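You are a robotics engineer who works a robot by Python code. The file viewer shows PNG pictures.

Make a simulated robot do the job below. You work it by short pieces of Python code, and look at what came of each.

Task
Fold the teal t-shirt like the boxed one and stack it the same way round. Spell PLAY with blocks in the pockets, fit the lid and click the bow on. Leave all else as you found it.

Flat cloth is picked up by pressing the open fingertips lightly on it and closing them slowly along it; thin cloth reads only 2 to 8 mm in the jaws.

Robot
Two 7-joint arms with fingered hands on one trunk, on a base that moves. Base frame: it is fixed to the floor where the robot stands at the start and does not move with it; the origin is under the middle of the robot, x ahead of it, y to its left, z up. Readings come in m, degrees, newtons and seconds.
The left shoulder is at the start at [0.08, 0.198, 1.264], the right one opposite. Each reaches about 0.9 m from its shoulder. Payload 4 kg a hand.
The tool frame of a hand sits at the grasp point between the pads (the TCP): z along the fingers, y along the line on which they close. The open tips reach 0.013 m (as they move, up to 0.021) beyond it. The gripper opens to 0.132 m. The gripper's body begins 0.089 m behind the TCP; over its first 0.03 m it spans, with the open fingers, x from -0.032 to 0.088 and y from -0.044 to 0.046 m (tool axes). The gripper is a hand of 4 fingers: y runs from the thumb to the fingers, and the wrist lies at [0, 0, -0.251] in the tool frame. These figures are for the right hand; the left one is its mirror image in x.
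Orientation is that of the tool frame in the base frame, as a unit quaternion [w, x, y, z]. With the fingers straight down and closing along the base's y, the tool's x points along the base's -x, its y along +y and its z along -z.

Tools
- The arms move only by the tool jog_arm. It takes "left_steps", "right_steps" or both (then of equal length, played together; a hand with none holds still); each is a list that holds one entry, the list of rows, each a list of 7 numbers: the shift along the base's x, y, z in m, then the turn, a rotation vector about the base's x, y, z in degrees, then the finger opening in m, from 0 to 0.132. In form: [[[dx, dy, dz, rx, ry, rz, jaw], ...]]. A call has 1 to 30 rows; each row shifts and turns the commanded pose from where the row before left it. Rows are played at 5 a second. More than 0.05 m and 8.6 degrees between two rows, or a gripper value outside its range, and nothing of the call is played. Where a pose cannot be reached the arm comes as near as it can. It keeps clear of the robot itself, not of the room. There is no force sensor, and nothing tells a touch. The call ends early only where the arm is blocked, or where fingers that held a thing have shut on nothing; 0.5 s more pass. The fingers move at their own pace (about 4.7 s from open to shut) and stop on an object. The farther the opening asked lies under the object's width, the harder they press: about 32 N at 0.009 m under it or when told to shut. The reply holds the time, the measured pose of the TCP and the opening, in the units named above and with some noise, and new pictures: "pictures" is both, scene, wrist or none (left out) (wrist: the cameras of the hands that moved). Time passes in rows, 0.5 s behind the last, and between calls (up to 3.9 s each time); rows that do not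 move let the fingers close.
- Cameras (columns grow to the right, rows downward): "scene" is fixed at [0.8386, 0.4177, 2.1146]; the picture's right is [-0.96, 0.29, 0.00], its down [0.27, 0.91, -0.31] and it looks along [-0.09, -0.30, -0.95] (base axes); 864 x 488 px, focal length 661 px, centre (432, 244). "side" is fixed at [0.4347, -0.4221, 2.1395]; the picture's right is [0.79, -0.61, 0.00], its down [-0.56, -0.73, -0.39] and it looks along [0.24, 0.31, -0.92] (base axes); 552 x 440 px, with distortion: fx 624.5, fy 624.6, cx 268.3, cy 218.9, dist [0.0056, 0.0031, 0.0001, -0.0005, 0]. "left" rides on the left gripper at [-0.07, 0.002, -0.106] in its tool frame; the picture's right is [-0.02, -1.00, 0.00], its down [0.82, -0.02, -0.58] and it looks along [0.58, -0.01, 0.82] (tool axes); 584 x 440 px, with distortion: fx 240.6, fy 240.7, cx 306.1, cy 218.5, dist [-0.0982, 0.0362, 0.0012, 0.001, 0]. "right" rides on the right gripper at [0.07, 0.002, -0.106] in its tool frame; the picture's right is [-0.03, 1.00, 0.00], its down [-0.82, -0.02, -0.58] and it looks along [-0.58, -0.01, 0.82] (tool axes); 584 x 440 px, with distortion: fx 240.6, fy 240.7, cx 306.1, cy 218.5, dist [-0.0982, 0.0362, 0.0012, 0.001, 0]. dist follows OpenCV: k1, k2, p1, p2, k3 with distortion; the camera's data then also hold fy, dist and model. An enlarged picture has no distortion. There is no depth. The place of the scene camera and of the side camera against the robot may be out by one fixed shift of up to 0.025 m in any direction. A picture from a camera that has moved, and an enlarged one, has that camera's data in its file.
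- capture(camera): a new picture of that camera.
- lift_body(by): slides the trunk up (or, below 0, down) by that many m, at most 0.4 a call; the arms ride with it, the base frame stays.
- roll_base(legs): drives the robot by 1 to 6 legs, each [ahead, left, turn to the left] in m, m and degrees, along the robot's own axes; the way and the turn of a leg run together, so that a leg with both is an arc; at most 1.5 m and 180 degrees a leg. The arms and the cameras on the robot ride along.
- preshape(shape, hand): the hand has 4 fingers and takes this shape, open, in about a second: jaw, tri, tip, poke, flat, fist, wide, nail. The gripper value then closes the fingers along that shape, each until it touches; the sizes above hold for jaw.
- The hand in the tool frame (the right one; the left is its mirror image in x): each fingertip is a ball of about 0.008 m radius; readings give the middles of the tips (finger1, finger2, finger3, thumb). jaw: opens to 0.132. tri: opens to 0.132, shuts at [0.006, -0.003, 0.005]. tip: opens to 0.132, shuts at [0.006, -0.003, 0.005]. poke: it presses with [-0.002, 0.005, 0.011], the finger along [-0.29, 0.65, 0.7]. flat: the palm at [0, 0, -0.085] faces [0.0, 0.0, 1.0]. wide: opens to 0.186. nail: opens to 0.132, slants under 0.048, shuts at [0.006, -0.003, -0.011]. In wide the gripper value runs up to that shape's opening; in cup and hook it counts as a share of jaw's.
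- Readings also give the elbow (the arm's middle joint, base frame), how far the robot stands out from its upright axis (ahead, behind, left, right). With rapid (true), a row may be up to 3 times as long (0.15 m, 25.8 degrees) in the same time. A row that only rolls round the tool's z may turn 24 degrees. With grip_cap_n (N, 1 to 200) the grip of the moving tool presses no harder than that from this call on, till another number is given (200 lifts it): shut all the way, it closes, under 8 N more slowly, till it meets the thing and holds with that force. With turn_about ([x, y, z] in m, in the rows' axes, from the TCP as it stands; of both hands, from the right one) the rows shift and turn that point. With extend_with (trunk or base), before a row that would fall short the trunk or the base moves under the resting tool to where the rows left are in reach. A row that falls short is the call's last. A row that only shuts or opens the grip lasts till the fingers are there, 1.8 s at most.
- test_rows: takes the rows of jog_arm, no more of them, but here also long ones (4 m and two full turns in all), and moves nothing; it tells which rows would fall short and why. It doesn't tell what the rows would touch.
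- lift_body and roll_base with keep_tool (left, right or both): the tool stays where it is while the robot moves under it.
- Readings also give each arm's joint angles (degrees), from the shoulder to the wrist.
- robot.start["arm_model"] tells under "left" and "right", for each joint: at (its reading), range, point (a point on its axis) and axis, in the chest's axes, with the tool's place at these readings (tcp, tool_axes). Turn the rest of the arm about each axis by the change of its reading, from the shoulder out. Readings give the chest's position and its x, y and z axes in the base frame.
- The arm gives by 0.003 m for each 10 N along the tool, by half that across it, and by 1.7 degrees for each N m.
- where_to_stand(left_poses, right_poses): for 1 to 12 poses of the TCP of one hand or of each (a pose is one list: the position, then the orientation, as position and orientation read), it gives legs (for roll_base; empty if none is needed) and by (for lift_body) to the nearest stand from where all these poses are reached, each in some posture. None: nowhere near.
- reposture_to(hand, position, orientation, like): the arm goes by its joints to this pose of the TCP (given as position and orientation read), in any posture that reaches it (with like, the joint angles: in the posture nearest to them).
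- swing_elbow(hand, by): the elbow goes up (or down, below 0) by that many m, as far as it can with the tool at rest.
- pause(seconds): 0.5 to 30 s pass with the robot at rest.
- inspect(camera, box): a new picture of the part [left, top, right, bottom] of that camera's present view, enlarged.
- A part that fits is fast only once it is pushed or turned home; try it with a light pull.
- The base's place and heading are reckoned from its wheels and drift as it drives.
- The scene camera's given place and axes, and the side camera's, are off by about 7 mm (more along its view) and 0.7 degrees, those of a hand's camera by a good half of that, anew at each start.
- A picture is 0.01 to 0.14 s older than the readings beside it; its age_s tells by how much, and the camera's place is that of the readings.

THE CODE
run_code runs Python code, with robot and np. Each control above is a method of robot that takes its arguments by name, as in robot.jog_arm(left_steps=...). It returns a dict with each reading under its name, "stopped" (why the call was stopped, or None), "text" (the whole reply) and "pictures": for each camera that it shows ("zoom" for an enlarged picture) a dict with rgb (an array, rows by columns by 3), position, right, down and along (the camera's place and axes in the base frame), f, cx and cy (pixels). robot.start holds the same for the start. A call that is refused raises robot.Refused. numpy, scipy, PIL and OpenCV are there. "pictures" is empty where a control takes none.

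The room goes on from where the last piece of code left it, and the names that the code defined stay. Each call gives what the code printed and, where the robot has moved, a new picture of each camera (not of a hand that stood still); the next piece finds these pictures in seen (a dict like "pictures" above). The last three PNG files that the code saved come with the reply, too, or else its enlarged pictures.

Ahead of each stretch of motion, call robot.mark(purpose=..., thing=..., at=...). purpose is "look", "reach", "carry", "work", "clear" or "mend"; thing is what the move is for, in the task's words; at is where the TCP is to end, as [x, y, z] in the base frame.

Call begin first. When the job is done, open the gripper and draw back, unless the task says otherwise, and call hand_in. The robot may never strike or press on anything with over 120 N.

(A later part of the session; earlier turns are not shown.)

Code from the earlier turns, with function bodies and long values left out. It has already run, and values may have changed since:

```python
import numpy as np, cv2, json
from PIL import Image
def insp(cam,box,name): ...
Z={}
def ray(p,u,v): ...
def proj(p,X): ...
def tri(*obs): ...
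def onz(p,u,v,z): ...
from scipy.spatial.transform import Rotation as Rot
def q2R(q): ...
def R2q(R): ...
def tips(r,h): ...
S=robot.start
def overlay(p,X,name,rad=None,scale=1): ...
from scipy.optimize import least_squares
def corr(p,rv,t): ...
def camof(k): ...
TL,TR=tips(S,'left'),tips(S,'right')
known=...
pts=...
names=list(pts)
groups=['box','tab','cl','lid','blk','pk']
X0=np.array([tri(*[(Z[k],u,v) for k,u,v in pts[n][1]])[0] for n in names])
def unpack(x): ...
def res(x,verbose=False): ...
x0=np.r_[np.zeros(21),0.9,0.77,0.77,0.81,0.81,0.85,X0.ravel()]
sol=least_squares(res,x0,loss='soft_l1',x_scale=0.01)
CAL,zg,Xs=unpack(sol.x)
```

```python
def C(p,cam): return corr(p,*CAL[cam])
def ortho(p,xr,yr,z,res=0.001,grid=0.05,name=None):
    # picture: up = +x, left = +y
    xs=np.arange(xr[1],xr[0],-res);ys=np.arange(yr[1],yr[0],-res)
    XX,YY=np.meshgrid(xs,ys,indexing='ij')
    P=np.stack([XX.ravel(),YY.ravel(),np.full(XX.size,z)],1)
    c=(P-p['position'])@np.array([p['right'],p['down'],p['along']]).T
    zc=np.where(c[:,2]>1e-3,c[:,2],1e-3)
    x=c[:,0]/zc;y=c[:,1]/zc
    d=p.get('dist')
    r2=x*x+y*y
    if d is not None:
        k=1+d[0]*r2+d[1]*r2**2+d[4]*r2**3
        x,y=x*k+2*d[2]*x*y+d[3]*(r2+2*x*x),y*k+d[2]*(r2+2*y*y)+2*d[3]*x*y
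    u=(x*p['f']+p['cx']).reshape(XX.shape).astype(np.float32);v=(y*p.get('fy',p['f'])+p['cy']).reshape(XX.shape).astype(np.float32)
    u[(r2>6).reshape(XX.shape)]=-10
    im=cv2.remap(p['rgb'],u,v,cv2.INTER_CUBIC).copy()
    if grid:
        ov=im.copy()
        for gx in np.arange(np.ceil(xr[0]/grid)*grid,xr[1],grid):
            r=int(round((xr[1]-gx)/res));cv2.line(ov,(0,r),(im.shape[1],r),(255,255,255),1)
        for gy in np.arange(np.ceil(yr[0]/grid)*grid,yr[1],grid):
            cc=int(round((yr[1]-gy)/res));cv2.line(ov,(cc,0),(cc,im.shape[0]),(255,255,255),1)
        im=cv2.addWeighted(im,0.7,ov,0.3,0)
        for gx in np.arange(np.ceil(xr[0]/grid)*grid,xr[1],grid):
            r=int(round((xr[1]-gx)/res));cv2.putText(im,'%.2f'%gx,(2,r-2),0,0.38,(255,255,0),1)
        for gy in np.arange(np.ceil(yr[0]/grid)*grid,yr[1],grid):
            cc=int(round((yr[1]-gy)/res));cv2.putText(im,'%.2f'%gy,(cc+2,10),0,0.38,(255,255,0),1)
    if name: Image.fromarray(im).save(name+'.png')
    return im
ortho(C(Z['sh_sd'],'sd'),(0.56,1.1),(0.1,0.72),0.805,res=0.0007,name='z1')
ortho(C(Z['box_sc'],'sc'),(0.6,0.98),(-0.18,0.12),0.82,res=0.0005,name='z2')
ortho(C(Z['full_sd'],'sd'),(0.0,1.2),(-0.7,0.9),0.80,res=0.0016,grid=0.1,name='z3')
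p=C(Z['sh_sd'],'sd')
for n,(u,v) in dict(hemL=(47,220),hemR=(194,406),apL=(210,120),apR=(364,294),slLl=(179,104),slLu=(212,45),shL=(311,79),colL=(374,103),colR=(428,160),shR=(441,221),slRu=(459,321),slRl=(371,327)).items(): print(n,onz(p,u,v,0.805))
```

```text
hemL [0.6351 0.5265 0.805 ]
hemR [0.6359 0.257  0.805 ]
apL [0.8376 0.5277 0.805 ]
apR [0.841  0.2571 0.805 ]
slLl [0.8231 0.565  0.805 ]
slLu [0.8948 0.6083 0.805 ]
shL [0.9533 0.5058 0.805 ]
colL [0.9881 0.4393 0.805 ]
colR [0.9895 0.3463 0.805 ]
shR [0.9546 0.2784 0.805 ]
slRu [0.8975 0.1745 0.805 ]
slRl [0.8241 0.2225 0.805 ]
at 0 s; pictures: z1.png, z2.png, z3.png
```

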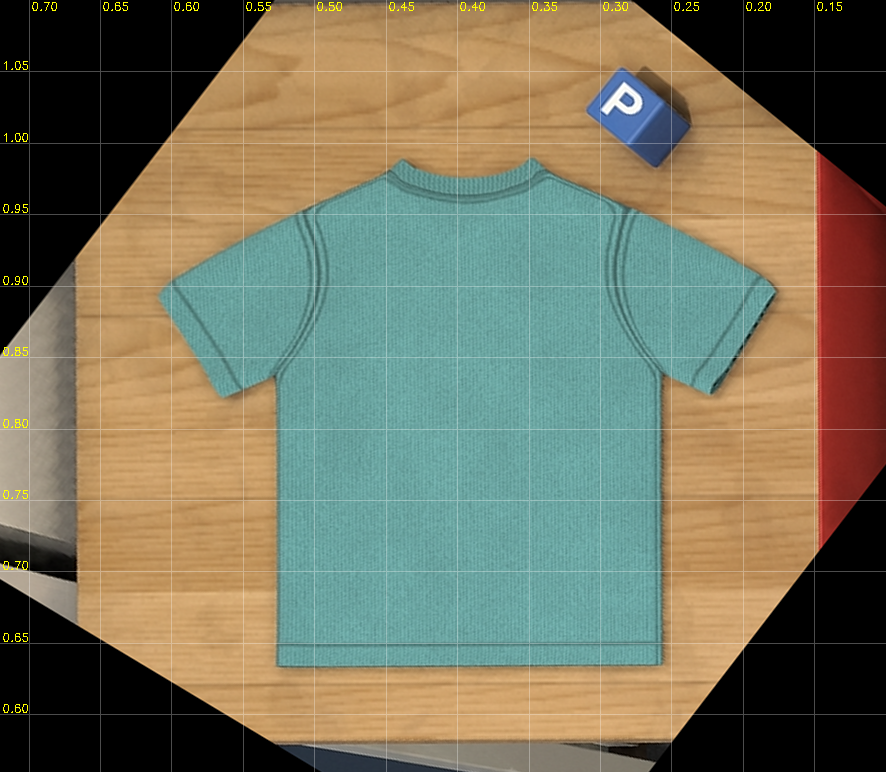

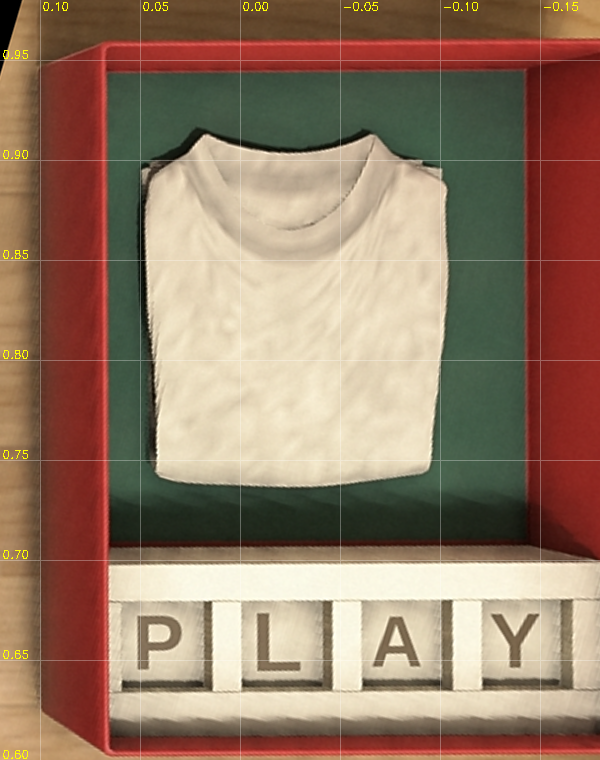

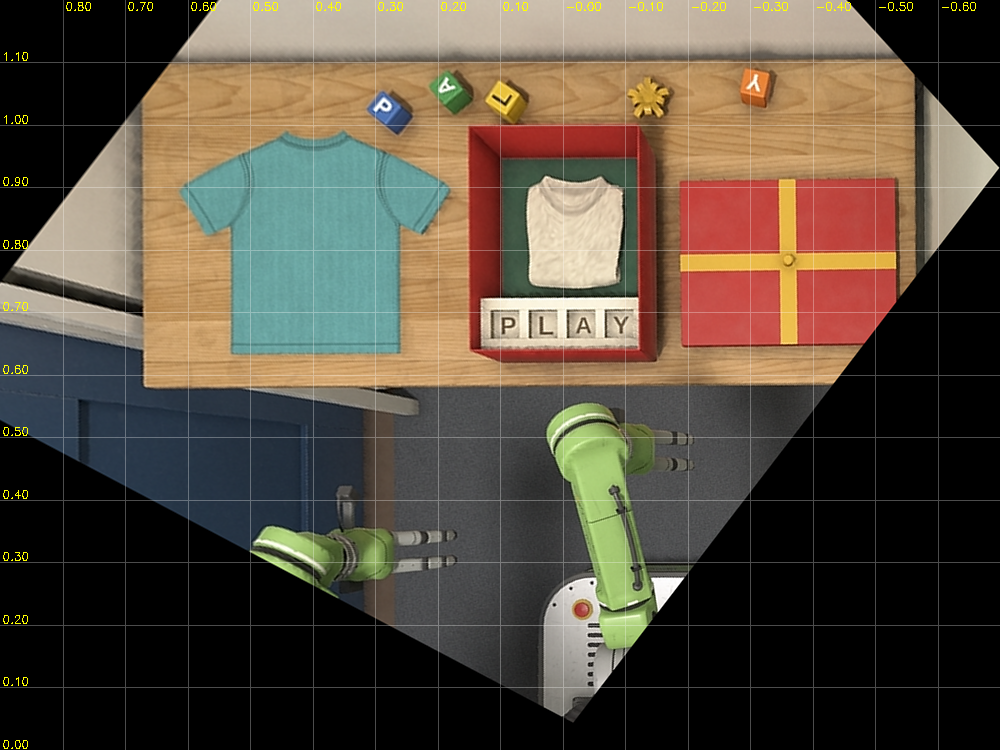

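```python
AM=robot.start['arm_model']
def fk(h,q):
    m=AM[h];R=np.eye(3);t=np.zeros(3);P=[];Ax=[]
    for i in range(7):
        a=np.array(m['axis'][i]);a=a/np.linalg.norm(a);p=np.array(m['point'][i])
        P.append(R@p+t);Ax.append(R@a)
        Ri=Rot.from_rotvec(a*np.radians(q[i]-m['at'][i])).as_matrix()
        t=R@(p-Ri@p)+t;R=R@Ri
    return R@np.array(m['tcp'])+t,R@np.array(m['tool_axes']).T,np.array(P),np.array(Ax)
def Rz(d): return Rot.from_euler('z',d,degrees=True).as_matrix()
def Rx(d): return Rot.from_euler('x',d,degrees=True).as_matrix()
def Ry(d): return Rot.from_euler('y',d,degrees=True).as_matrix()
RD=q2R([0,0,1,0])
def ik(h,stand,p,R,q0,w=0.0005):
    bx,by,th,cz=stand;Rb=Rz(th);pc=Rb.T@(np.array(p)-[bx,by,cz]);Rc=Rb.T@R
    rg=np.array(AM[h]['range']);q0=np.clip(q0,rg[:,0]+1.1,rg[:,1]-1.1)
    def f(q):
        a,b,_,_=fk(h,q)
        return np.r_[(a-pc)*10,Rot.from_matrix(b@Rc.T).as_rotvec()*2,w*np.radians(q-q0)*10]
    s=least_squares(f,q0,bounds=(rg[:,0]+1,rg[:,1]-1),x_scale=30)
    a,b,P,Ax=fk(h,s.x)
    return s.x,np.linalg.norm(a-pc),np.degrees(np.linalg.norm(Rot.from_matrix(b@Rc.T).as_rotvec())),np.vstack([P,a])@Rb.T+[bx,by,cz]
def segd(a,b,c,d):
    t=np.linspace(0,1,15)[:,None];A=a+(b-a)*t;B=c+(d-c)*t
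    return np.linalg.norm(A[:,None]-B[None],axis=2).min()
def armgap(P,Q):
    def caps(P):
        z=(P[7]-P[5]);z/=np.linalg.norm(z)
        return [(P[1],P[2],.055),(P[2],P[3],.055),(P[3],P[5],.05),(P[5],P[5]+z*0.16,.055),(P[5]+z*0.16,P[7],.035)]
    return min(segd(a,b,c,d)-r-s for a,b,r in caps(P) for c,d,s in caps(Q))
ZT=0.80
seq=[ # (left p,R),(right p,R)
(([0.66,0.278,ZT+.013],Rz(180)@RD),([0.872,0.215,ZT+.013],Rz(-33)@RD)),
(([0.66,0.32,ZT+.06],Rx(-20)@Rz(180)@RD),([0.872,0.32,ZT+.12],Rx(-15)@RD)),
(([0.66,0.365,ZT+.025],Rx(-40)@Rz(180)@RD),([0.872,0.425,ZT+.025],Rx(-30)@Rz(33)@RD)),
(([0.66,0.506,ZT+.013],Rz(180)@RD),([0.872,0.569,ZT+.013],Rz(33)@RD)),
(([0.66,0.464,ZT+.06],Rx(15)@Ry(-15)@Rz(180)@RD),([0.872,0.464,ZT+.12],Rx(20)@RD)),
(([0.66,0.42,ZT+.025],Rx(30)@Ry(-20)@Rz(180)@RD),([0.872,0.36,ZT+.025],Rx(40)@Rz(-33)@RD)),
]
for stand in [(0.33,0.18,45,1.26),(0.36,0.2,45,1.3),(0.38,0.22,40,1.3),(0.38,0.25,30,1.33),(0.4,0.25,45,1.36),(0.42,0.2,55,1.33)]:
    print(stand)
    ql=np.array([0,-30,70,60,110,130,20.]);qr=np.array([0,-30,70,60,110,130,20.])
    for (pl,Rl),(pr,Rr) in seq:
        ql,el,al,Pl=ik('left',stand,pl,Rl,ql);qr,er,ar,Pr=ik('right',stand,pr,Rr,qr)
        print('  L',ql.round(0),round(el,3),round(al,1),'elb',Pl[3].round(2),' R',qr.round(0),round(er,3),round(ar,1),'elb',Pr[3].round(2),'gap',round(armgap(Pl,Pr),3))
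```

```text
(0.33, 0.18, 45, 1.26)
  L [-58.  -9.  58.  58. 129. 136.  52.] 0.0 0.0 elb [0.37 0.35 1.01]  R [ 26. -21.  56.  75. 123. 144.  85.] 0.0 0.0 elb [0.59 0.12 0.99] gap 0.024
  L [-41. -12.  64.  60. 144. 145.  36.] 0.0 0.0 elb [0.36 0.38 1.02]  R [  5.  -8.  90.  25.  98. 158.  56.] 0.0 0.0 elb [0.64 0.19 1.11] gap 0.052
  L [-25.  -3.  46.  57. 163. 144.  24.] 0.0 0.0 elb [0.37 0.42 1.  ]  R [ -8.  37.  34.  14. 108. 140.  54.] 0.0 0.0 elb [0.69 0.31 1.1 ] gap 0.058
  L [-27.  -6.  55.  58. 129. 136.  21.] 0.0 0.0 elb [0.37 0.41 1.01]  R [ -9.  43.  20.  28. 144. 111.  75.] 0.0 0.0 elb [0.69 0.32 1.09] gap 0.03
  L [-41. -22.  57.  82. 123. 125.  35.] 0.0 0.0 elb [0.31 0.38 0.99]  R [  6.   4.  50.  68. 143. 139.  83.] 0.0 0.0 elb [0.66 0.2  1.02] gap 0.089
  L [-58. -24.  48.  84. 111. 112.  55.] 0.0 0.0 elb [0.28 0.37 0.97]  R [ 25.  15. -12. 115. 163. 133. 105.] 0.009 7.7 elb [0.61 0.13 0.93] gap 0.075
(0.36, 0.2, 45, 1.3)
  L [-62. -14.  55.  61. 134. 128.  61.] 0.0 0.0 elb [0.37 0.37 1.03]  R [ 28. -28.  54.  79. 130. 134.  91.] 0.0 0.0 elb [0.58 0.12 1.02] gap 0.019
  L [-43. -19.  61.  66. 150. 136.  44.] 0.0 0.0 elb [0.36 0.4  1.04]  R [  5. -20.  89.  36. 103. 153.  62.] 0.0 0.0 elb [0.64 0.19 1.12] gap 0.054
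  L [-26.   2.  19.  81. 163. 145.  26.] 0.0 0.0 elb [0.37 0.43 0.99]  R [ -9.  25.  41.  17. 110. 138.  57.] 0.0 0.0 elb [0.7  0.31 1.11] gap 0.062
  L [-29.  -2.  29.  83. 126. 141.  20.] 0.0 0.0 elb [0.37 0.42 1.  ]  R [-10.  30.  29.  31. 145. 109.  77.] 0.0 0.0 elb [0.7  0.32 1.1 ] gap 0.034
  L [-44. -15.  28. 104. 120. 127.  37.] 0.0 0.0 elb [0.31 0.4  0.98]  R [  5.  -7.  53.  72. 147. 132.  87.] 0.0 0.0 elb [0.65 0.2  1.04] gap 0.09
  L [-62. -15.  21. 101. 109. 115.  58.] 0.0 0.0 elb [0.29 0.39 0.97]  R [ 26.   9. -12. 117. 163. 130. 104.] 0.013 10.1 elb [0.61 0.13 0.96] gap 0.063
(0.38, 0.22, 40, 1.3)
  L [-63. -20.  57.  67. 133. 130.  66.] 0.0 0.0 elb [0.38 0.4  1.03]  R [ 23. -31.  54.  82. 130. 134.  91.] 0.0 0.0 elb [0.58 0.12 1.02] gap 0.019
  L [-43. -27.  61.  75. 150. 136.  48.] 0.0 0.0 elb [0.36 0.42 1.03]  R [ -1. -24.  92.  38. 103. 153.  62.] 0.0 0.0 elb [0.64 0.19 1.12] gap 0.056
  L [-23.  -4.  17.  92. 163. 146.  28.] 0.0 0.0 elb [0.37 0.44 0.98]  R [-15.  21.  45.  18. 109. 139.  56.] 0.0 0.0 elb [0.7  0.31 1.11] gap 0.063
  L [-26. -10.  29.  92. 123. 145.  19.] 0.0 0.0 elb [0.37 0.44 0.99]  R [-16.  26.  33.  32. 144. 111.  77.] 0.0 0.0 elb [0.7  0.32 1.09] gap 0.036
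  L [-44. -20.  27. 112. 117. 130.  39.] 0.0 0.0 elb [0.31 0.42 0.98]  R [ -0. -10.  55.  73. 147. 132.  88.] 0.0 0.0 elb [0.65 0.19 1.04] gap 0.092
  L [-65. -19.  20. 106. 104. 121.  60.] 0.0 0.0 elb [0.3  0.43 0.97]  R [ 21.   7. -12. 119. 163. 131. 104.] 0.013 10.0 elb [0.61 0.13 0.96] gap 0.064
(0.38, 0.25, 30, 1.33)
  L [-60. -22.  53.  68. 137. 124.  77.] 0.0 0.0 elb [0.4  0.43 1.05]  R [ 13. -26.  52.  74. 136. 125.  96.] 0.0 0.0 elb [0.58 0.13 1.04] gap 0.016
  L [-40. -33.  57.  81. 156. 126.  60.] 0.0 0.0 elb [0.36 0.46 1.05]  R [ -9. -18.  82.  39. 108. 147.  66.] 0.0 0.0 elb [0.64 0.19 1.13] gap 0.054
  L [-19.   4. -12. 112. 163. 143.  33.] 0.007 3.6 elb [0.37 0.46 0.99]  R [-23.  30.  31.  18. 115. 130.  63.] 0.0 0.0 elb [0.7  0.32 1.13] gap 0.05
  L [-22.   1.  -9. 118. 124. 143.  25.] 0.0 0.0 elb [0.36 0.46 0.99]  R [-24.  35.  21.  29. 148. 102.  79.] 0.0 0.0 elb [0.7  0.33 1.13] gap 0.035
  L [-44.  -9.  -8. 132. 115. 130.  48.] 0.0 0.0 elb [0.31 0.47 0.99]  R [ -9.  -5.  46.  74. 151. 127.  88.] 0.0 0.0 elb [0.64 0.2  1.06] gap 0.086
  L [-65.  -5. -12. 121. 100. 126.  68.] 0.0 0.0 elb [0.33 0.48 0.99]  R [ 10.  10. -12. 111. 163. 126. 104.] 0.016 12.7 elb [0.6  0.14 1.  ] gap 0.058
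(0.4, 0.25, 45, 1.36)
  L [-71. -16.  49.  61. 142. 116.  78.] 0.0 0.0 elb [0.38 0.41 1.08]  R [ 35. -37.  51.  81. 141. 117.  94.] 0.0 0.0 elb [0.57 0.16 1.07] gap -0.006
  L [-52. -26.  54.  72. 159. 120.  59.] 0.0 0.0 elb [0.36 0.44 1.08]  R [  7. -37.  84.  54. 112. 143.  69.] 0.0 0.0 elb [0.63 0.19 1.14] gap 0.053
  L [-33.  11. -12. 100. 163. 139.  32.] 0.012 6.0 elb [0.38 0.46 1.03]  R [ -9.   7.  48.  26. 113. 133.  61.] 0.0 0.0 elb [0.7  0.31 1.13] gap 0.042
  L [-35.   6. -10. 108. 132. 132.  32.] 0.0 0.0 elb [0.36 0.45 1.02]  R [-11.  12.  38.  38. 147. 106.  79.] 0.0 0.0 elb [0.7  0.32 1.11] gap 0.037
  L [-54.  -5.  -8. 123. 122. 120.  52.] 0.0 0.0 elb [0.3  0.45 1.02]  R [  8. -24.  55.  80. 154. 121.  90.] 0.0 0.0 elb [0.64 0.2  1.08] gap 0.082
  L [-74.  -2. -12. 113. 107. 114.  73.] 0.0 0.0 elb [0.31 0.45 1.02]  R [ 33.   1. -12. 115. 163. 130.  93.] 0.02 13.3 elb [0.6  0.17 1.02] gap 0.027
(0.42, 0.2, 55, 1.33)
  L [-71. -21.  55.  65. 138. 122.  63.] 0.0 0.0 elb [0.36 0.36 1.05]  R [ 40. -43.  52.  91. 137. 124.  94.] 0.0 0.0 elb [0.58 0.14 1.05] gap 0.01
  L [-50. -26.  60.  69. 153. 131.  43.] 0.0 0.0 elb [0.36 0.38 1.06]  R [ 11. -44.  94.  54. 107. 149.  69.] 0.0 0.0 elb [0.65 0.17 1.13] gap 0.064
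  L [-32.  -1.  18.  81. 163. 143.  21.] 0.0 0.0 elb [0.38 0.41 1.01]  R [ -3.   2.  58.  25. 109. 142.  58.] 0.0 0.0 elb [0.72 0.29 1.11] gap 0.071
  L [-35.  -5.  24.  87. 130. 134.  20.] 0.0 0.0 elb [0.37 0.4  1.02]  R [ -5.   8.  45.  39. 143. 112.  80.] 0.0 0.0 elb [0.72 0.3  1.09] gap 0.047
  L [-50. -18.  23. 109. 126. 119.  39.] 0.0 0.0 elb [0.3  0.38 1.01]  R [ 12. -28.  60.  83. 150. 126.  93.] 0.0 0.0 elb [0.66 0.18 1.06] gap 0.1
  L [-71. -18.  16. 105. 113. 107.  63.] 0.0 0.0 elb [0.28 0.38 1.  ]  R [ 39.  -3. -12. 125. 163. 131.  99.] 0.016 11.8 elb [0.61 0.15 0.99] gap 0.05
at 0 s; pictures: none, as the robot has not moved
```

```python
sc=C(S['pictures']['scene'],'sc');sd=C(S['pictures']['side'],'sd')
print('threshold',onz(sc,680,485,0),onz(sc,815,438,0),onz(sd,20,243,0),onz(sd,110,192,0),onz(sd,140,215,0))
print('right wall',onz(sc,460,139,0),onz(sc,700,76,0))
print('blue thing',onz(sc,815,415,0),onz(sc,670,100,0))
print('far table edge',onz(sc,186,62,.8),onz(sc,274,486,.8))
a=insp('scene',[640,360,864,488],'z1');b=insp('side',[0,0,240,260],'z2');c=insp('left',[0,0,584,440],'z3')
```

```text
threshold [0.111  0.6892 0.    ] [-0.3412  0.682   0.    ] [0.2017 0.797  0.    ] [0.5739 0.773  0.    ] [0.6124 0.6226 0.    ]
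right wall [ 0.4022 -0.5952  0.    ] [-0.5205 -0.5951  0.    ]
blue thing [-0.3726  0.6199  0.    ] [-0.3749 -0.5331  0.    ]
far table edge [ 1.1032 -0.5697  0.8   ] [1.1039 0.3715 0.8   ]
at 0 s; pictures: z1.png, z2.png, z3.png
```

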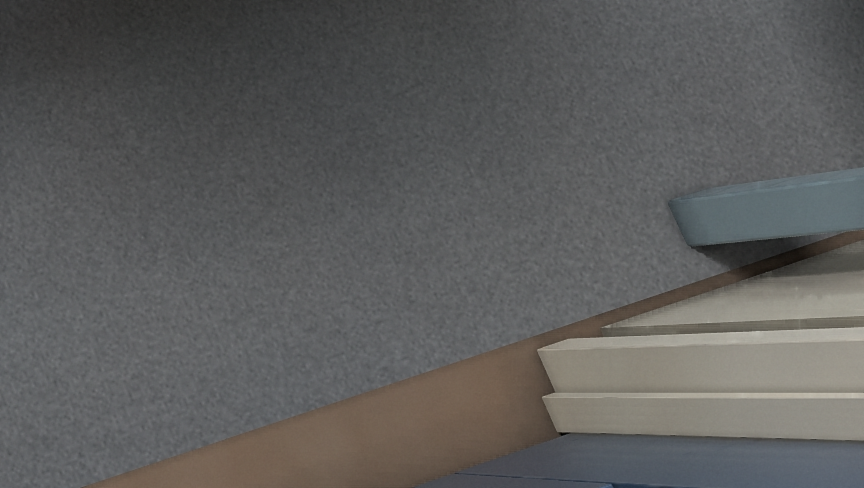

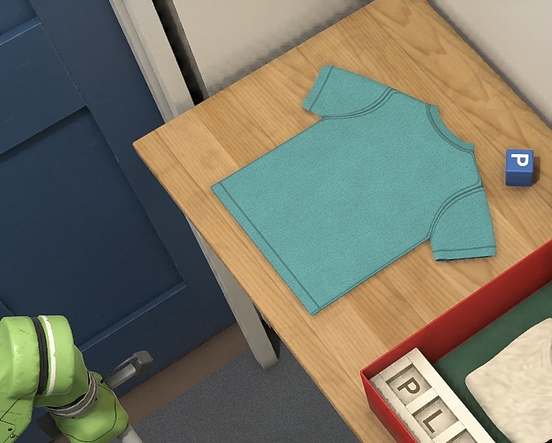

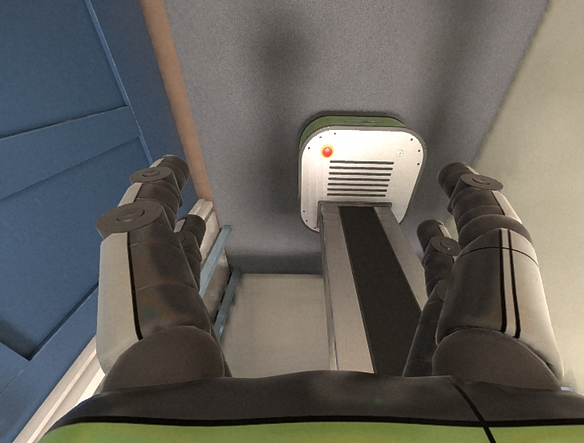

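```python
KEYS=['t','left_position','left_orientation','left_width','right_position','right_orientation','right_width','left_joint angles','right_joint angles','robot x, y, heading','chest position','stopped']
LAST={}
def show(r,keys=KEYS):
    LAST.update({k:v for k,v in r.items() if k!='pictures'})
    print(' | '.join('%s %s'%(k.replace('left_','L').replace('right_','R'),r.get(k)) for k in keys if k in r))
robot.mark(purpose='reach',thing='teal t-shirt',at=[0.78,0.39,0.97])
r=robot.lift_body(by=0.05);show(r)
r=robot.roll_base(legs=[[0.389,0.028,45]]);show(r);print(r['text'])
```

```text
t 1.1 | Lposition [0.3324, 0.2003, 0.97] | Lorientation [-0.001, 0.0, 1.0, 0.0] | Lwidth 0.1319 | Rposition [0.4719, -0.1484, 0.97] | Rorientation [-0.002, 0.0, 1.0, 0.0] | Rwidth 0.1319 | Ljoint angles [0.6, -65.3, 95.6, 86.7, 109.7, 159.8, -161.0] | Rjoint angles [-7.1, -23.6, 91.0, 47.1, 115.8, 152.9, 32.9] | robot x, y, heading [-0.0014, 0.0019, -0.0] | chest position [0.0015, 0.0002, 1.3127] | stopped None
t 4.4 | Lposition [0.436, 0.5521, 0.9702] | Lorientation [0.0, -0.388, 0.922, -0.001] | Lwidth 0.1319 | Rposition [0.783, 0.4077, 0.97] | Rorientation [-0.002, -0.388, 0.922, -0.001] | Rwidth 0.1319 | Ljoint angles [0.7, -65.4, 95.9, 86.5, 109.6, 159.9, -161.2] | Rjoint angles [-7.1, -23.6, 91.2, 47.0, 115.7, 153.0, 32.8] | robot x, y, heading [0.3456, 0.175, 45.4] | chest position [0.3481, 0.1751, 1.3122] | stopped None
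t: 4.4
left_position: [0.436, 0.5521, 0.9702]
left_orientation: [0.0, -0.388, 0.922, -0.001]
left_width: 0.1319
left_shape: jaw
left_fingertips: [[-0.0184, 0.0737, 0.0046], [0.0175, 0.074, 0.0057], [0.0179, -0.0743, 0.005], [-0.0184, -0.0735, 0.0047]]
left_joint angles: [0.7, -65.4, 95.9, 86.5, 109.6, 159.9, -161.2]
left_elbow: [0.236, 0.342, 1.116]
right_position: [0.783, 0.4077, 0.97]
right_orientation: [-0.002, -0.388, 0.922, -0.001]
right_width: 0.1319
right_shape: jaw
right_fingertips: [[0.0183, 0.074, 0.0055], [-0.0178, 0.0736, 0.0049], [-0.0188, -0.0742, 0.0053], [0.0183, -0.0741, 0.0053]]
right_joint angles: [-7.1, -23.6, 91.2, 47.0, 115.7, 153.0, 32.8]
right_elbow: [0.605, 0.173, 1.128]
trunk travel left (down, up): [-0.722, 0.118]
robot x, y, heading: [0.3456, 0.175, 45.4]
stands out: [0.53, 0.28, 0.28, 0.28]
chest position: [0.3481, 0.1751, 1.3122]
chest axes: [[0.6988, 0.7153, -0.0021], [-0.7153, 0.6988, -0.0003], [0.0013, 0.0017, 1.0]]
at 4 s; pictures: scene, right, left, side
```

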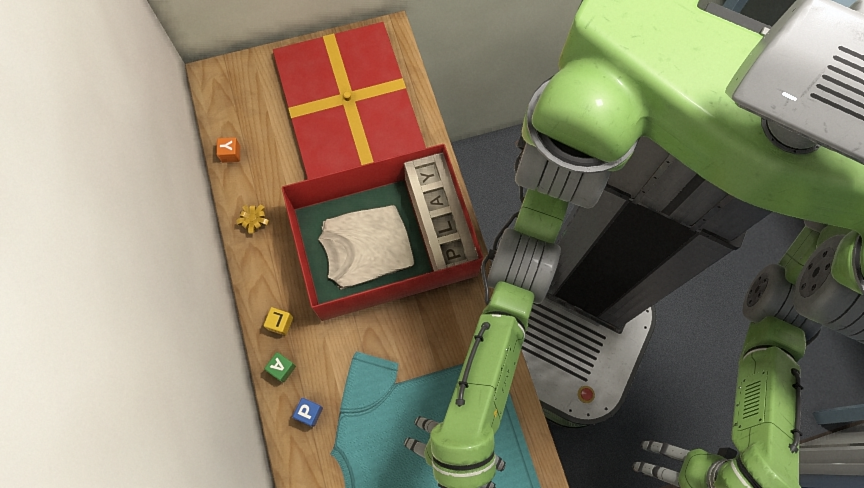

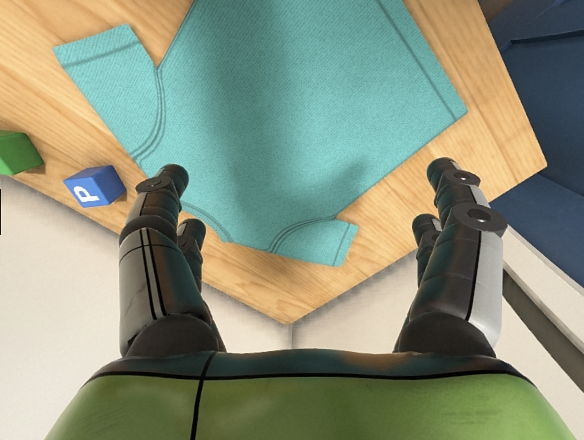

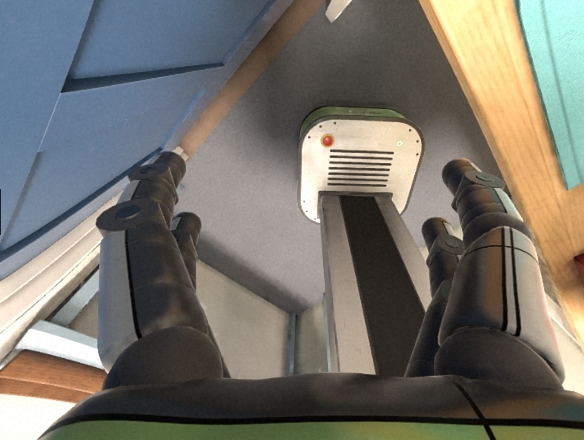

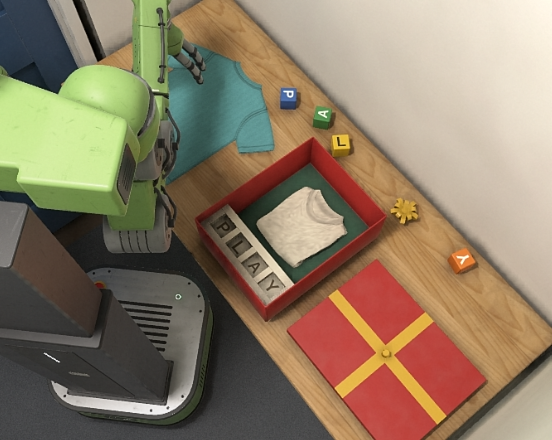

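```python
from scipy.interpolate import CubicSpline, PchipInterpolator
from scipy.spatial.transform import RotationSpline, Slerp
PICS={'A0r':seen['right'],'A0l':seen['left']}
CMD={}
def sync(hs=('left','right')):
    for h in hs: CMD[h]=[np.array(LAST[h+'_position'],float),q2R(LAST[h+'_orientation']),CMD[h][2] if h in CMD else 0.132]
sync()
def rang(A,B): return np.degrees(Rot.from_matrix(B@A.T).magnitude())
def plan(W,v=0.03,w=7.0,n=None,ease=True):
    # W: hand -> list of (p,R,jaw); None keeps the former value. Same count for both hands.
    full={}
    for h,ws in W.items():
        L=[list(CMD[h])]
        for x in ws: L.append([np.array(x[0],float) if x[0] is not None else L[-1][0],x[1] if x[1] is not None else L[-1][1],x[2] if x[2] is not None else L[-1][2]])
        full[h]=L
    m=len(next(iter(full.values())))
    d=np.array([max(max(np.linalg.norm(L[i+1][0]-L[i][0])/v,rang(L[i][1],L[i+1][1])/w,0.3) for L in full.values()) for i in range(m-1)])
    s=np.r_[0,np.cumsum(d)]
    N=n or max(1,int(np.ceil(s[-1]*(1.15 if ease else 1))))
    while True:
        u=np.linspace(0,1,N+1)
        if ease and N>=5:
            vel=np.minimum(1,np.minimum(np.arange(N)+1,N-np.arange(N))/2.5);u=np.r_[0,np.cumsum(vel)/vel.sum()]
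        t=np.clip(u*s[-1],0,s[-1]);out={};ok=True;path={}
        for h,L in full.items():
            P=PchipInterpolator(s,np.array([x[0] for x in L]))(t)
            Rs=Slerp(s,Rot.from_matrix([x[1] for x in L]))(t)
            J=np.interp(t,s,[x[2] for x in L])
            rv=np.degrees((Rs[1:]*Rs[:-1].inv()).as_rotvec());dp=np.diff(P,axis=0)
            roll=np.abs(np.einsum('ij,ij->i',rv,Rs[:-1].as_matrix()[:,:,2]))
            if np.linalg.norm(dp,axis=1).max()>0.0495 or np.linalg.norm(rv,axis=1).max()>8.5: ok=False
            out[h]=np.c_[dp,rv,J[1:]].round(6).tolist();path[h]=(P,Rs.as_matrix(),J)
        if ok: return out,path
        N+=1
def test(W,**k):
    rows,path=plan(W,**k);N=len(next(iter(rows.values())))
    print('rows',N)
    r=robot.test_rows(**{h+'_steps':[x[:30]] for h,x in rows.items()});print(r['text'])
def play(rows,path,pictures='none',quiet=False,**kw):
    N=len(next(iter(rows.values())));nc=int(np.ceil(N/30));step=int(np.ceil(N/nc))
    for a in range(0,N,step):
        b=min(N,a+step)
        r=robot.jog_arm(**{h+'_steps':[x[a:b]] for h,x in rows.items()},pictures=pictures if b==N else 'none',**kw)
        LAST.update({k:v for k,v in r.items() if k!='pictures'})
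        for h in rows: CMD[h]=[path[h][0][b].copy(),path[h][1][b].copy(),float(path[h][2][b])]
        if r['stopped']:
            print('STOPPED',r['text']);raise RuntimeError('stopped')
    if not quiet: st(list(rows))
    return r
def st(hs=('left','right')):
    for h in hs:
        p=np.array(LAST[h+'_position']);print('t',LAST['t'],h,p,'err mm',((p-CMD[h][0])*1000).round(1),'deg',round(rang(CMD[h][1],q2R(LAST[h+'_orientation'])),1),'w',LAST[h+'_width'],'q',LAST[h+'_joint angles'],'elb',LAST[h+'_elbow'])
def go(W,pictures='none',v=0.03,w=7.0,n=None,ease=True,quiet=False,**kw):
    rows,path=plan(W,v=v,w=w,n=n,ease=ease);return play(rows,path,pictures,quiet,**kw)
def stand():
    c=LAST['chest position'];return (c[0],c[1],LAST['robot x, y, heading'][2],c[2])
def sim(W,every=3,**k):
    rows,path=plan(W,**k);N=len(next(iter(rows.values())));q={h:np.array(LAST[h+'_joint angles']) for h in('left','right')}
    for i in sorted(set(list(range(0,N+1,every))+[N])):
        P={};s='%d'%i
        for h in q:
            p,R=(path[h][0][i],path[h][1][i]) if h in path else CMD[h][:2]
            q[h],e,a,P[h]=ik(h,stand(),p,R,q[h])
            if h in path: s+=' %s %s e%.3f/%.1f elb%s'%(h[0],q[h].round(0),e,a,P[h][3].round(2))
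        print(s,'gap %.3f'%armgap(P['left'],P['right']))
p=seen['right']
for n,(u,v) in dict(hemL=(468,111),slRu=(52,47),slRl=(128,23),slLl=(359,225),slLu=(336,267),apR=(158,69),tFL=(290,324),tNL=(547,168)).items(): print(n,onz(p,u,v,0.805),onz(p,u,v,0.795))
RL0=Rz(180)@RD;RR0=Rz(-33)@RD
W={'left':[([0.54,0.42,0.96],Rz(112)@RD,0.08),([0.66,0.28,0.88],RL0,0.04)],'right':[([0.84,0.30,0.95],Rz(6)@RD,0.08),([0.872,0.217,0.88],RR0,0.04)]}
sim(W);test(W)
```

```text
hemL [0.6443 0.5196 0.805 ] [0.641  0.5255 0.795 ]
slRu [0.8953 0.1795 0.805 ] [0.9013 0.1728 0.795 ]
slRl [0.8265 0.2236 0.805 ] [0.83   0.2185 0.795 ]
slLl [0.8259 0.5546 0.805 ] [0.8293 0.5618 0.795 ]
slLu [0.9047 0.5946 0.805 ] [0.9111 0.6033 0.795 ]
apR [0.842  0.2598 0.805 ] [0.846  0.2561 0.795 ]
tFL [1.0815 0.6534 0.805 ] [1.0944 0.6643 0.795 ]
tNL [0.6005 0.6571 0.805 ] [0.5956 0.6681 0.795 ]
0 l [   1.  -64.   94.   88.  107.  163. -164.] e0.000/0.0 elb[0.24 0.34 1.11] r [ -7. -23.  91.  46. 116. 153.  33.] e0.000/0.0 elb[0.61 0.18 1.13] gap 0.259
3 l [  -7.  -64.   93.   89.  107.  163. -143.] e0.000/0.0 elb[0.23 0.35 1.11] r [ -4. -26.  91.  49. 115. 154.  36.] e0.000/0.0 elb[0.61 0.16 1.12] gap 0.246
6 l [ -17.  -63.   93.   88.  107.  163. -113.] e0.000/0.0 elb[0.23 0.35 1.11] r [  2. -29.  91.  54. 114. 155.  41.] e0.000/0.0 elb[0.6  0.15 1.12] gap 0.221
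9 l [-28. -59.  92.  85. 107. 163. -84.] e0.000/0.0 elb[0.24 0.36 1.1 ] r [  7. -31.  88.  58. 113. 156.  47.] e0.000/0.0 elb[0.6  0.14 1.11] gap 0.192
12 l [-37. -52.  90.  79. 107. 163. -56.] e0.000/0.0 elb[0.26 0.37 1.1 ] r [ 11. -31.  85.  62. 113. 156.  54.] e0.000/0.0 elb[0.6  0.13 1.1 ] gap 0.158
15 l [-45. -41.  83.  76. 107. 163. -29.] e0.000/0.0 elb[0.29 0.37 1.09] r [ 16. -31.  80.  66. 114. 155.  61.] e0.000/0.0 elb[0.6  0.12 1.09] gap 0.122
18 l [-51. -27.  69.  75. 107. 163.  -4.] e0.000/0.0 elb[0.33 0.36 1.06] r [ 20. -29.  74.  70. 116. 153.  69.] e0.000/0.0 elb[0.6  0.12 1.07] gap 0.084
21 l [-56. -11.  49.  78. 110. 159.  24.] e0.000/0.0 elb[0.36 0.35 1.04] r [ 23. -27.  66.  74. 119. 149.  80.] e0.000/0.0 elb[0.6  0.11 1.05] gap 0.045
23 l [-58.  -4.  41.  79. 113. 156.  36.] e0.000/0.0 elb[0.38 0.34 1.03] r [ 25. -26.  63.  76. 120. 147.  84.] e0.000/0.0 elb[0.6  0.11 1.05] gap 0.029
rows 23
every row is in reach
left fingertips at the last pose, as now bent (base frame): [[0.641, 0.204, 0.876], [0.677, 0.204, 0.876], [0.677, 0.352, 0.876], [0.641, 0.352, 0.876]]
right fingertips at the last pose, as now bent (base frame): [[0.896, 0.287, 0.876], [0.926, 0.268, 0.876], [0.846, 0.143, 0.876], [0.816, 0.163, 0.876]]
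at 4 s; pictures: scene, side
```

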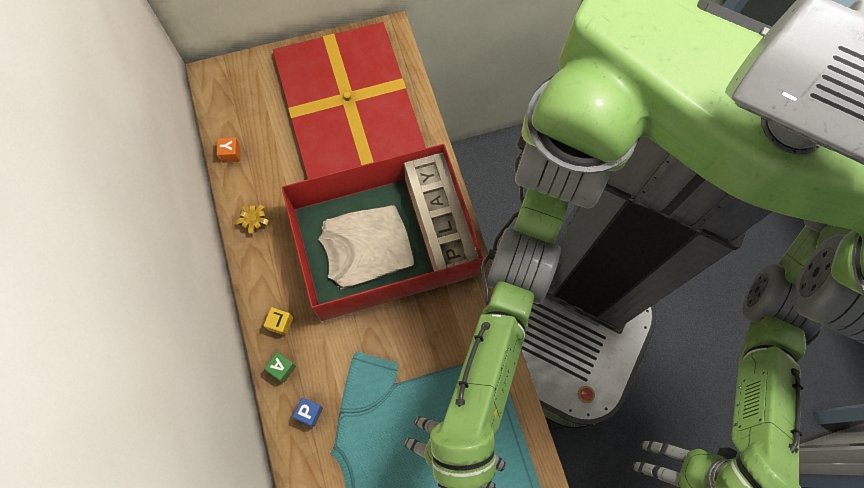

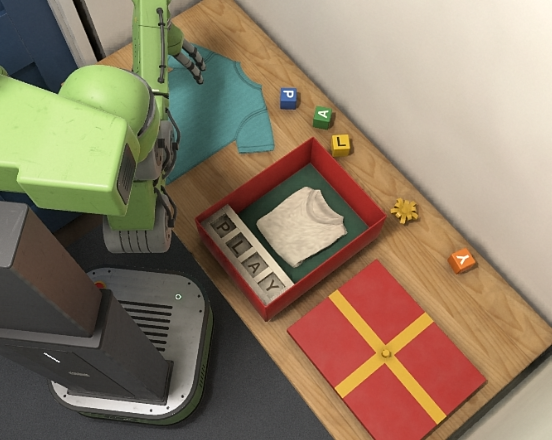

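```python
robot.mark(purpose='reach',thing='teal t-shirt',at=[0.872,0.217,0.81])
W={'left':[([0.54,0.42,0.96],Rz(112)@RD,0.07),([0.662,0.282,0.865],RL0,0.036)],'right':[([0.84,0.30,0.95],Rz(6)@RD,0.07),([0.874,0.219,0.865],RR0,0.036)]}
r=go(W,pictures='both');print(r['text'])
```

```text
t 10.1 left [0.6615 0.281  0.8662] err mm [-0.5 -1.   1.2] deg 0.3 w 0.0367 q [-57.9, -9.3, 50.9, 69.6, 122.4, 144.9, 44.4] elb [0.37, 0.345, 1.041]
t 10.1 right [0.8732 0.2174 0.8663] err mm [-0.8 -1.6  1.3] deg 0.4 w 0.0357 q [24.7, -31.6, 71.8, 67.4, 128.2, 136.8, 92.4] elb [0.588, 0.109, 1.061]
t: 10.1
left_position: [0.6615, 0.281, 0.8662]
left_orientation: [0.001, 1.0, -0.002, -0.002]
left_width: 0.0367
left_shape: jaw
left_fingertips: [[-0.0182, 0.0257, 0.0046], [0.018, 0.0259, 0.0044], [0.0176, -0.0263, 0.0049], [-0.0188, -0.0263, 0.0048]]
left_joint angles: [-57.9, -9.3, 50.9, 69.6, 122.4, 144.9, 44.4]
left_elbow: [0.37, 0.345, 1.041]
right_position: [0.8732, 0.2174, 0.8663]
right_orientation: [0.003, 0.285, 0.959, 0.0]
right_width: 0.0357
right_shape: jaw
right_fingertips: [[0.0183, 0.0262, 0.0059], [-0.0183, 0.0259, 0.0065], [-0.0179, -0.0256, 0.0064], [0.0181, -0.0259, 0.0045]]
right_joint angles: [24.7, -31.6, 71.8, 67.4, 128.2, 136.8, 92.4]
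right_elbow: [0.588, 0.109, 1.061]
left joints allow a turn about the tool's z of: [230.0, -140.0]
right joints allow a turn about the tool's z of: [100.0, -270.0]
trunk travel left (down, up): [-0.722, 0.118]
robot x, y, heading: [0.3456, 0.175, 45.4]
stands out: [0.47, 0.28, 0.31, 0.4]
chest position: [0.3485, 0.1732, 1.3085]
chest axes: [[0.6988, 0.7153, -0.0012], [-0.7153, 0.6988, 0.001], [0.0015, 0.0001, 1.0]]
at 10 s; pictures: scene, right, left, side
```

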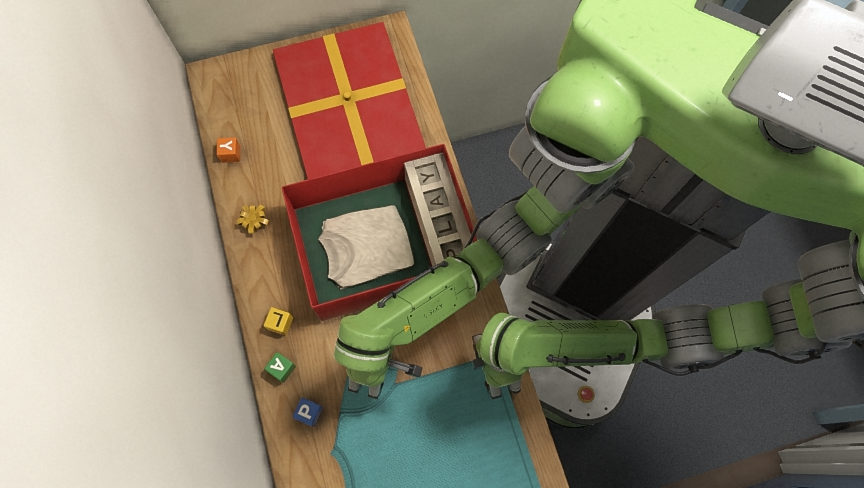

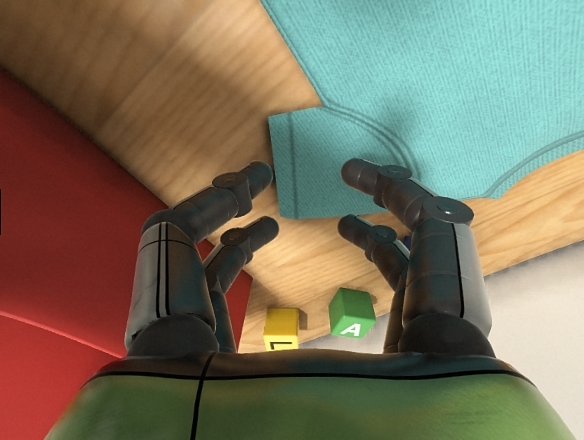

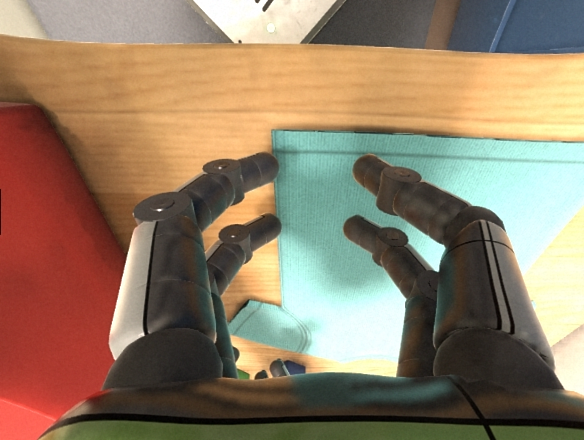

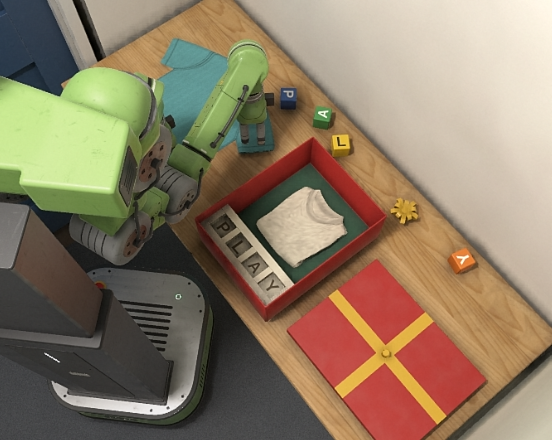

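```python
PICS['A1r']=seen['right'];PICS['A1l']=seen['left'];RD1=dict(LAST)
Z['A1r']=insp('right',[220,95,420,250],'z1');Z['A1l']=insp('left',[220,105,420,260],'z2')
for h,k in(('right','A1r'),('left','A1l')):
    T=tips(LAST,h);print(h,proj(Z[k],T).round(1).tolist(),Z[k]['f'])
    overlay(Z[k],T,'z_'+h,0.008,scale=2)
```

```text
right [[386.8, 232.4], [369.0, 388.4], [129.8, 392.0], [100.7, 243.4]] 661.0
left [[110.4, 196.9], [125.9, 356.1], [371.9, 358.0], [398.2, 200.1]] 663.7
at 10 s; pictures: z2.png, z_right.png, z_left.png
```

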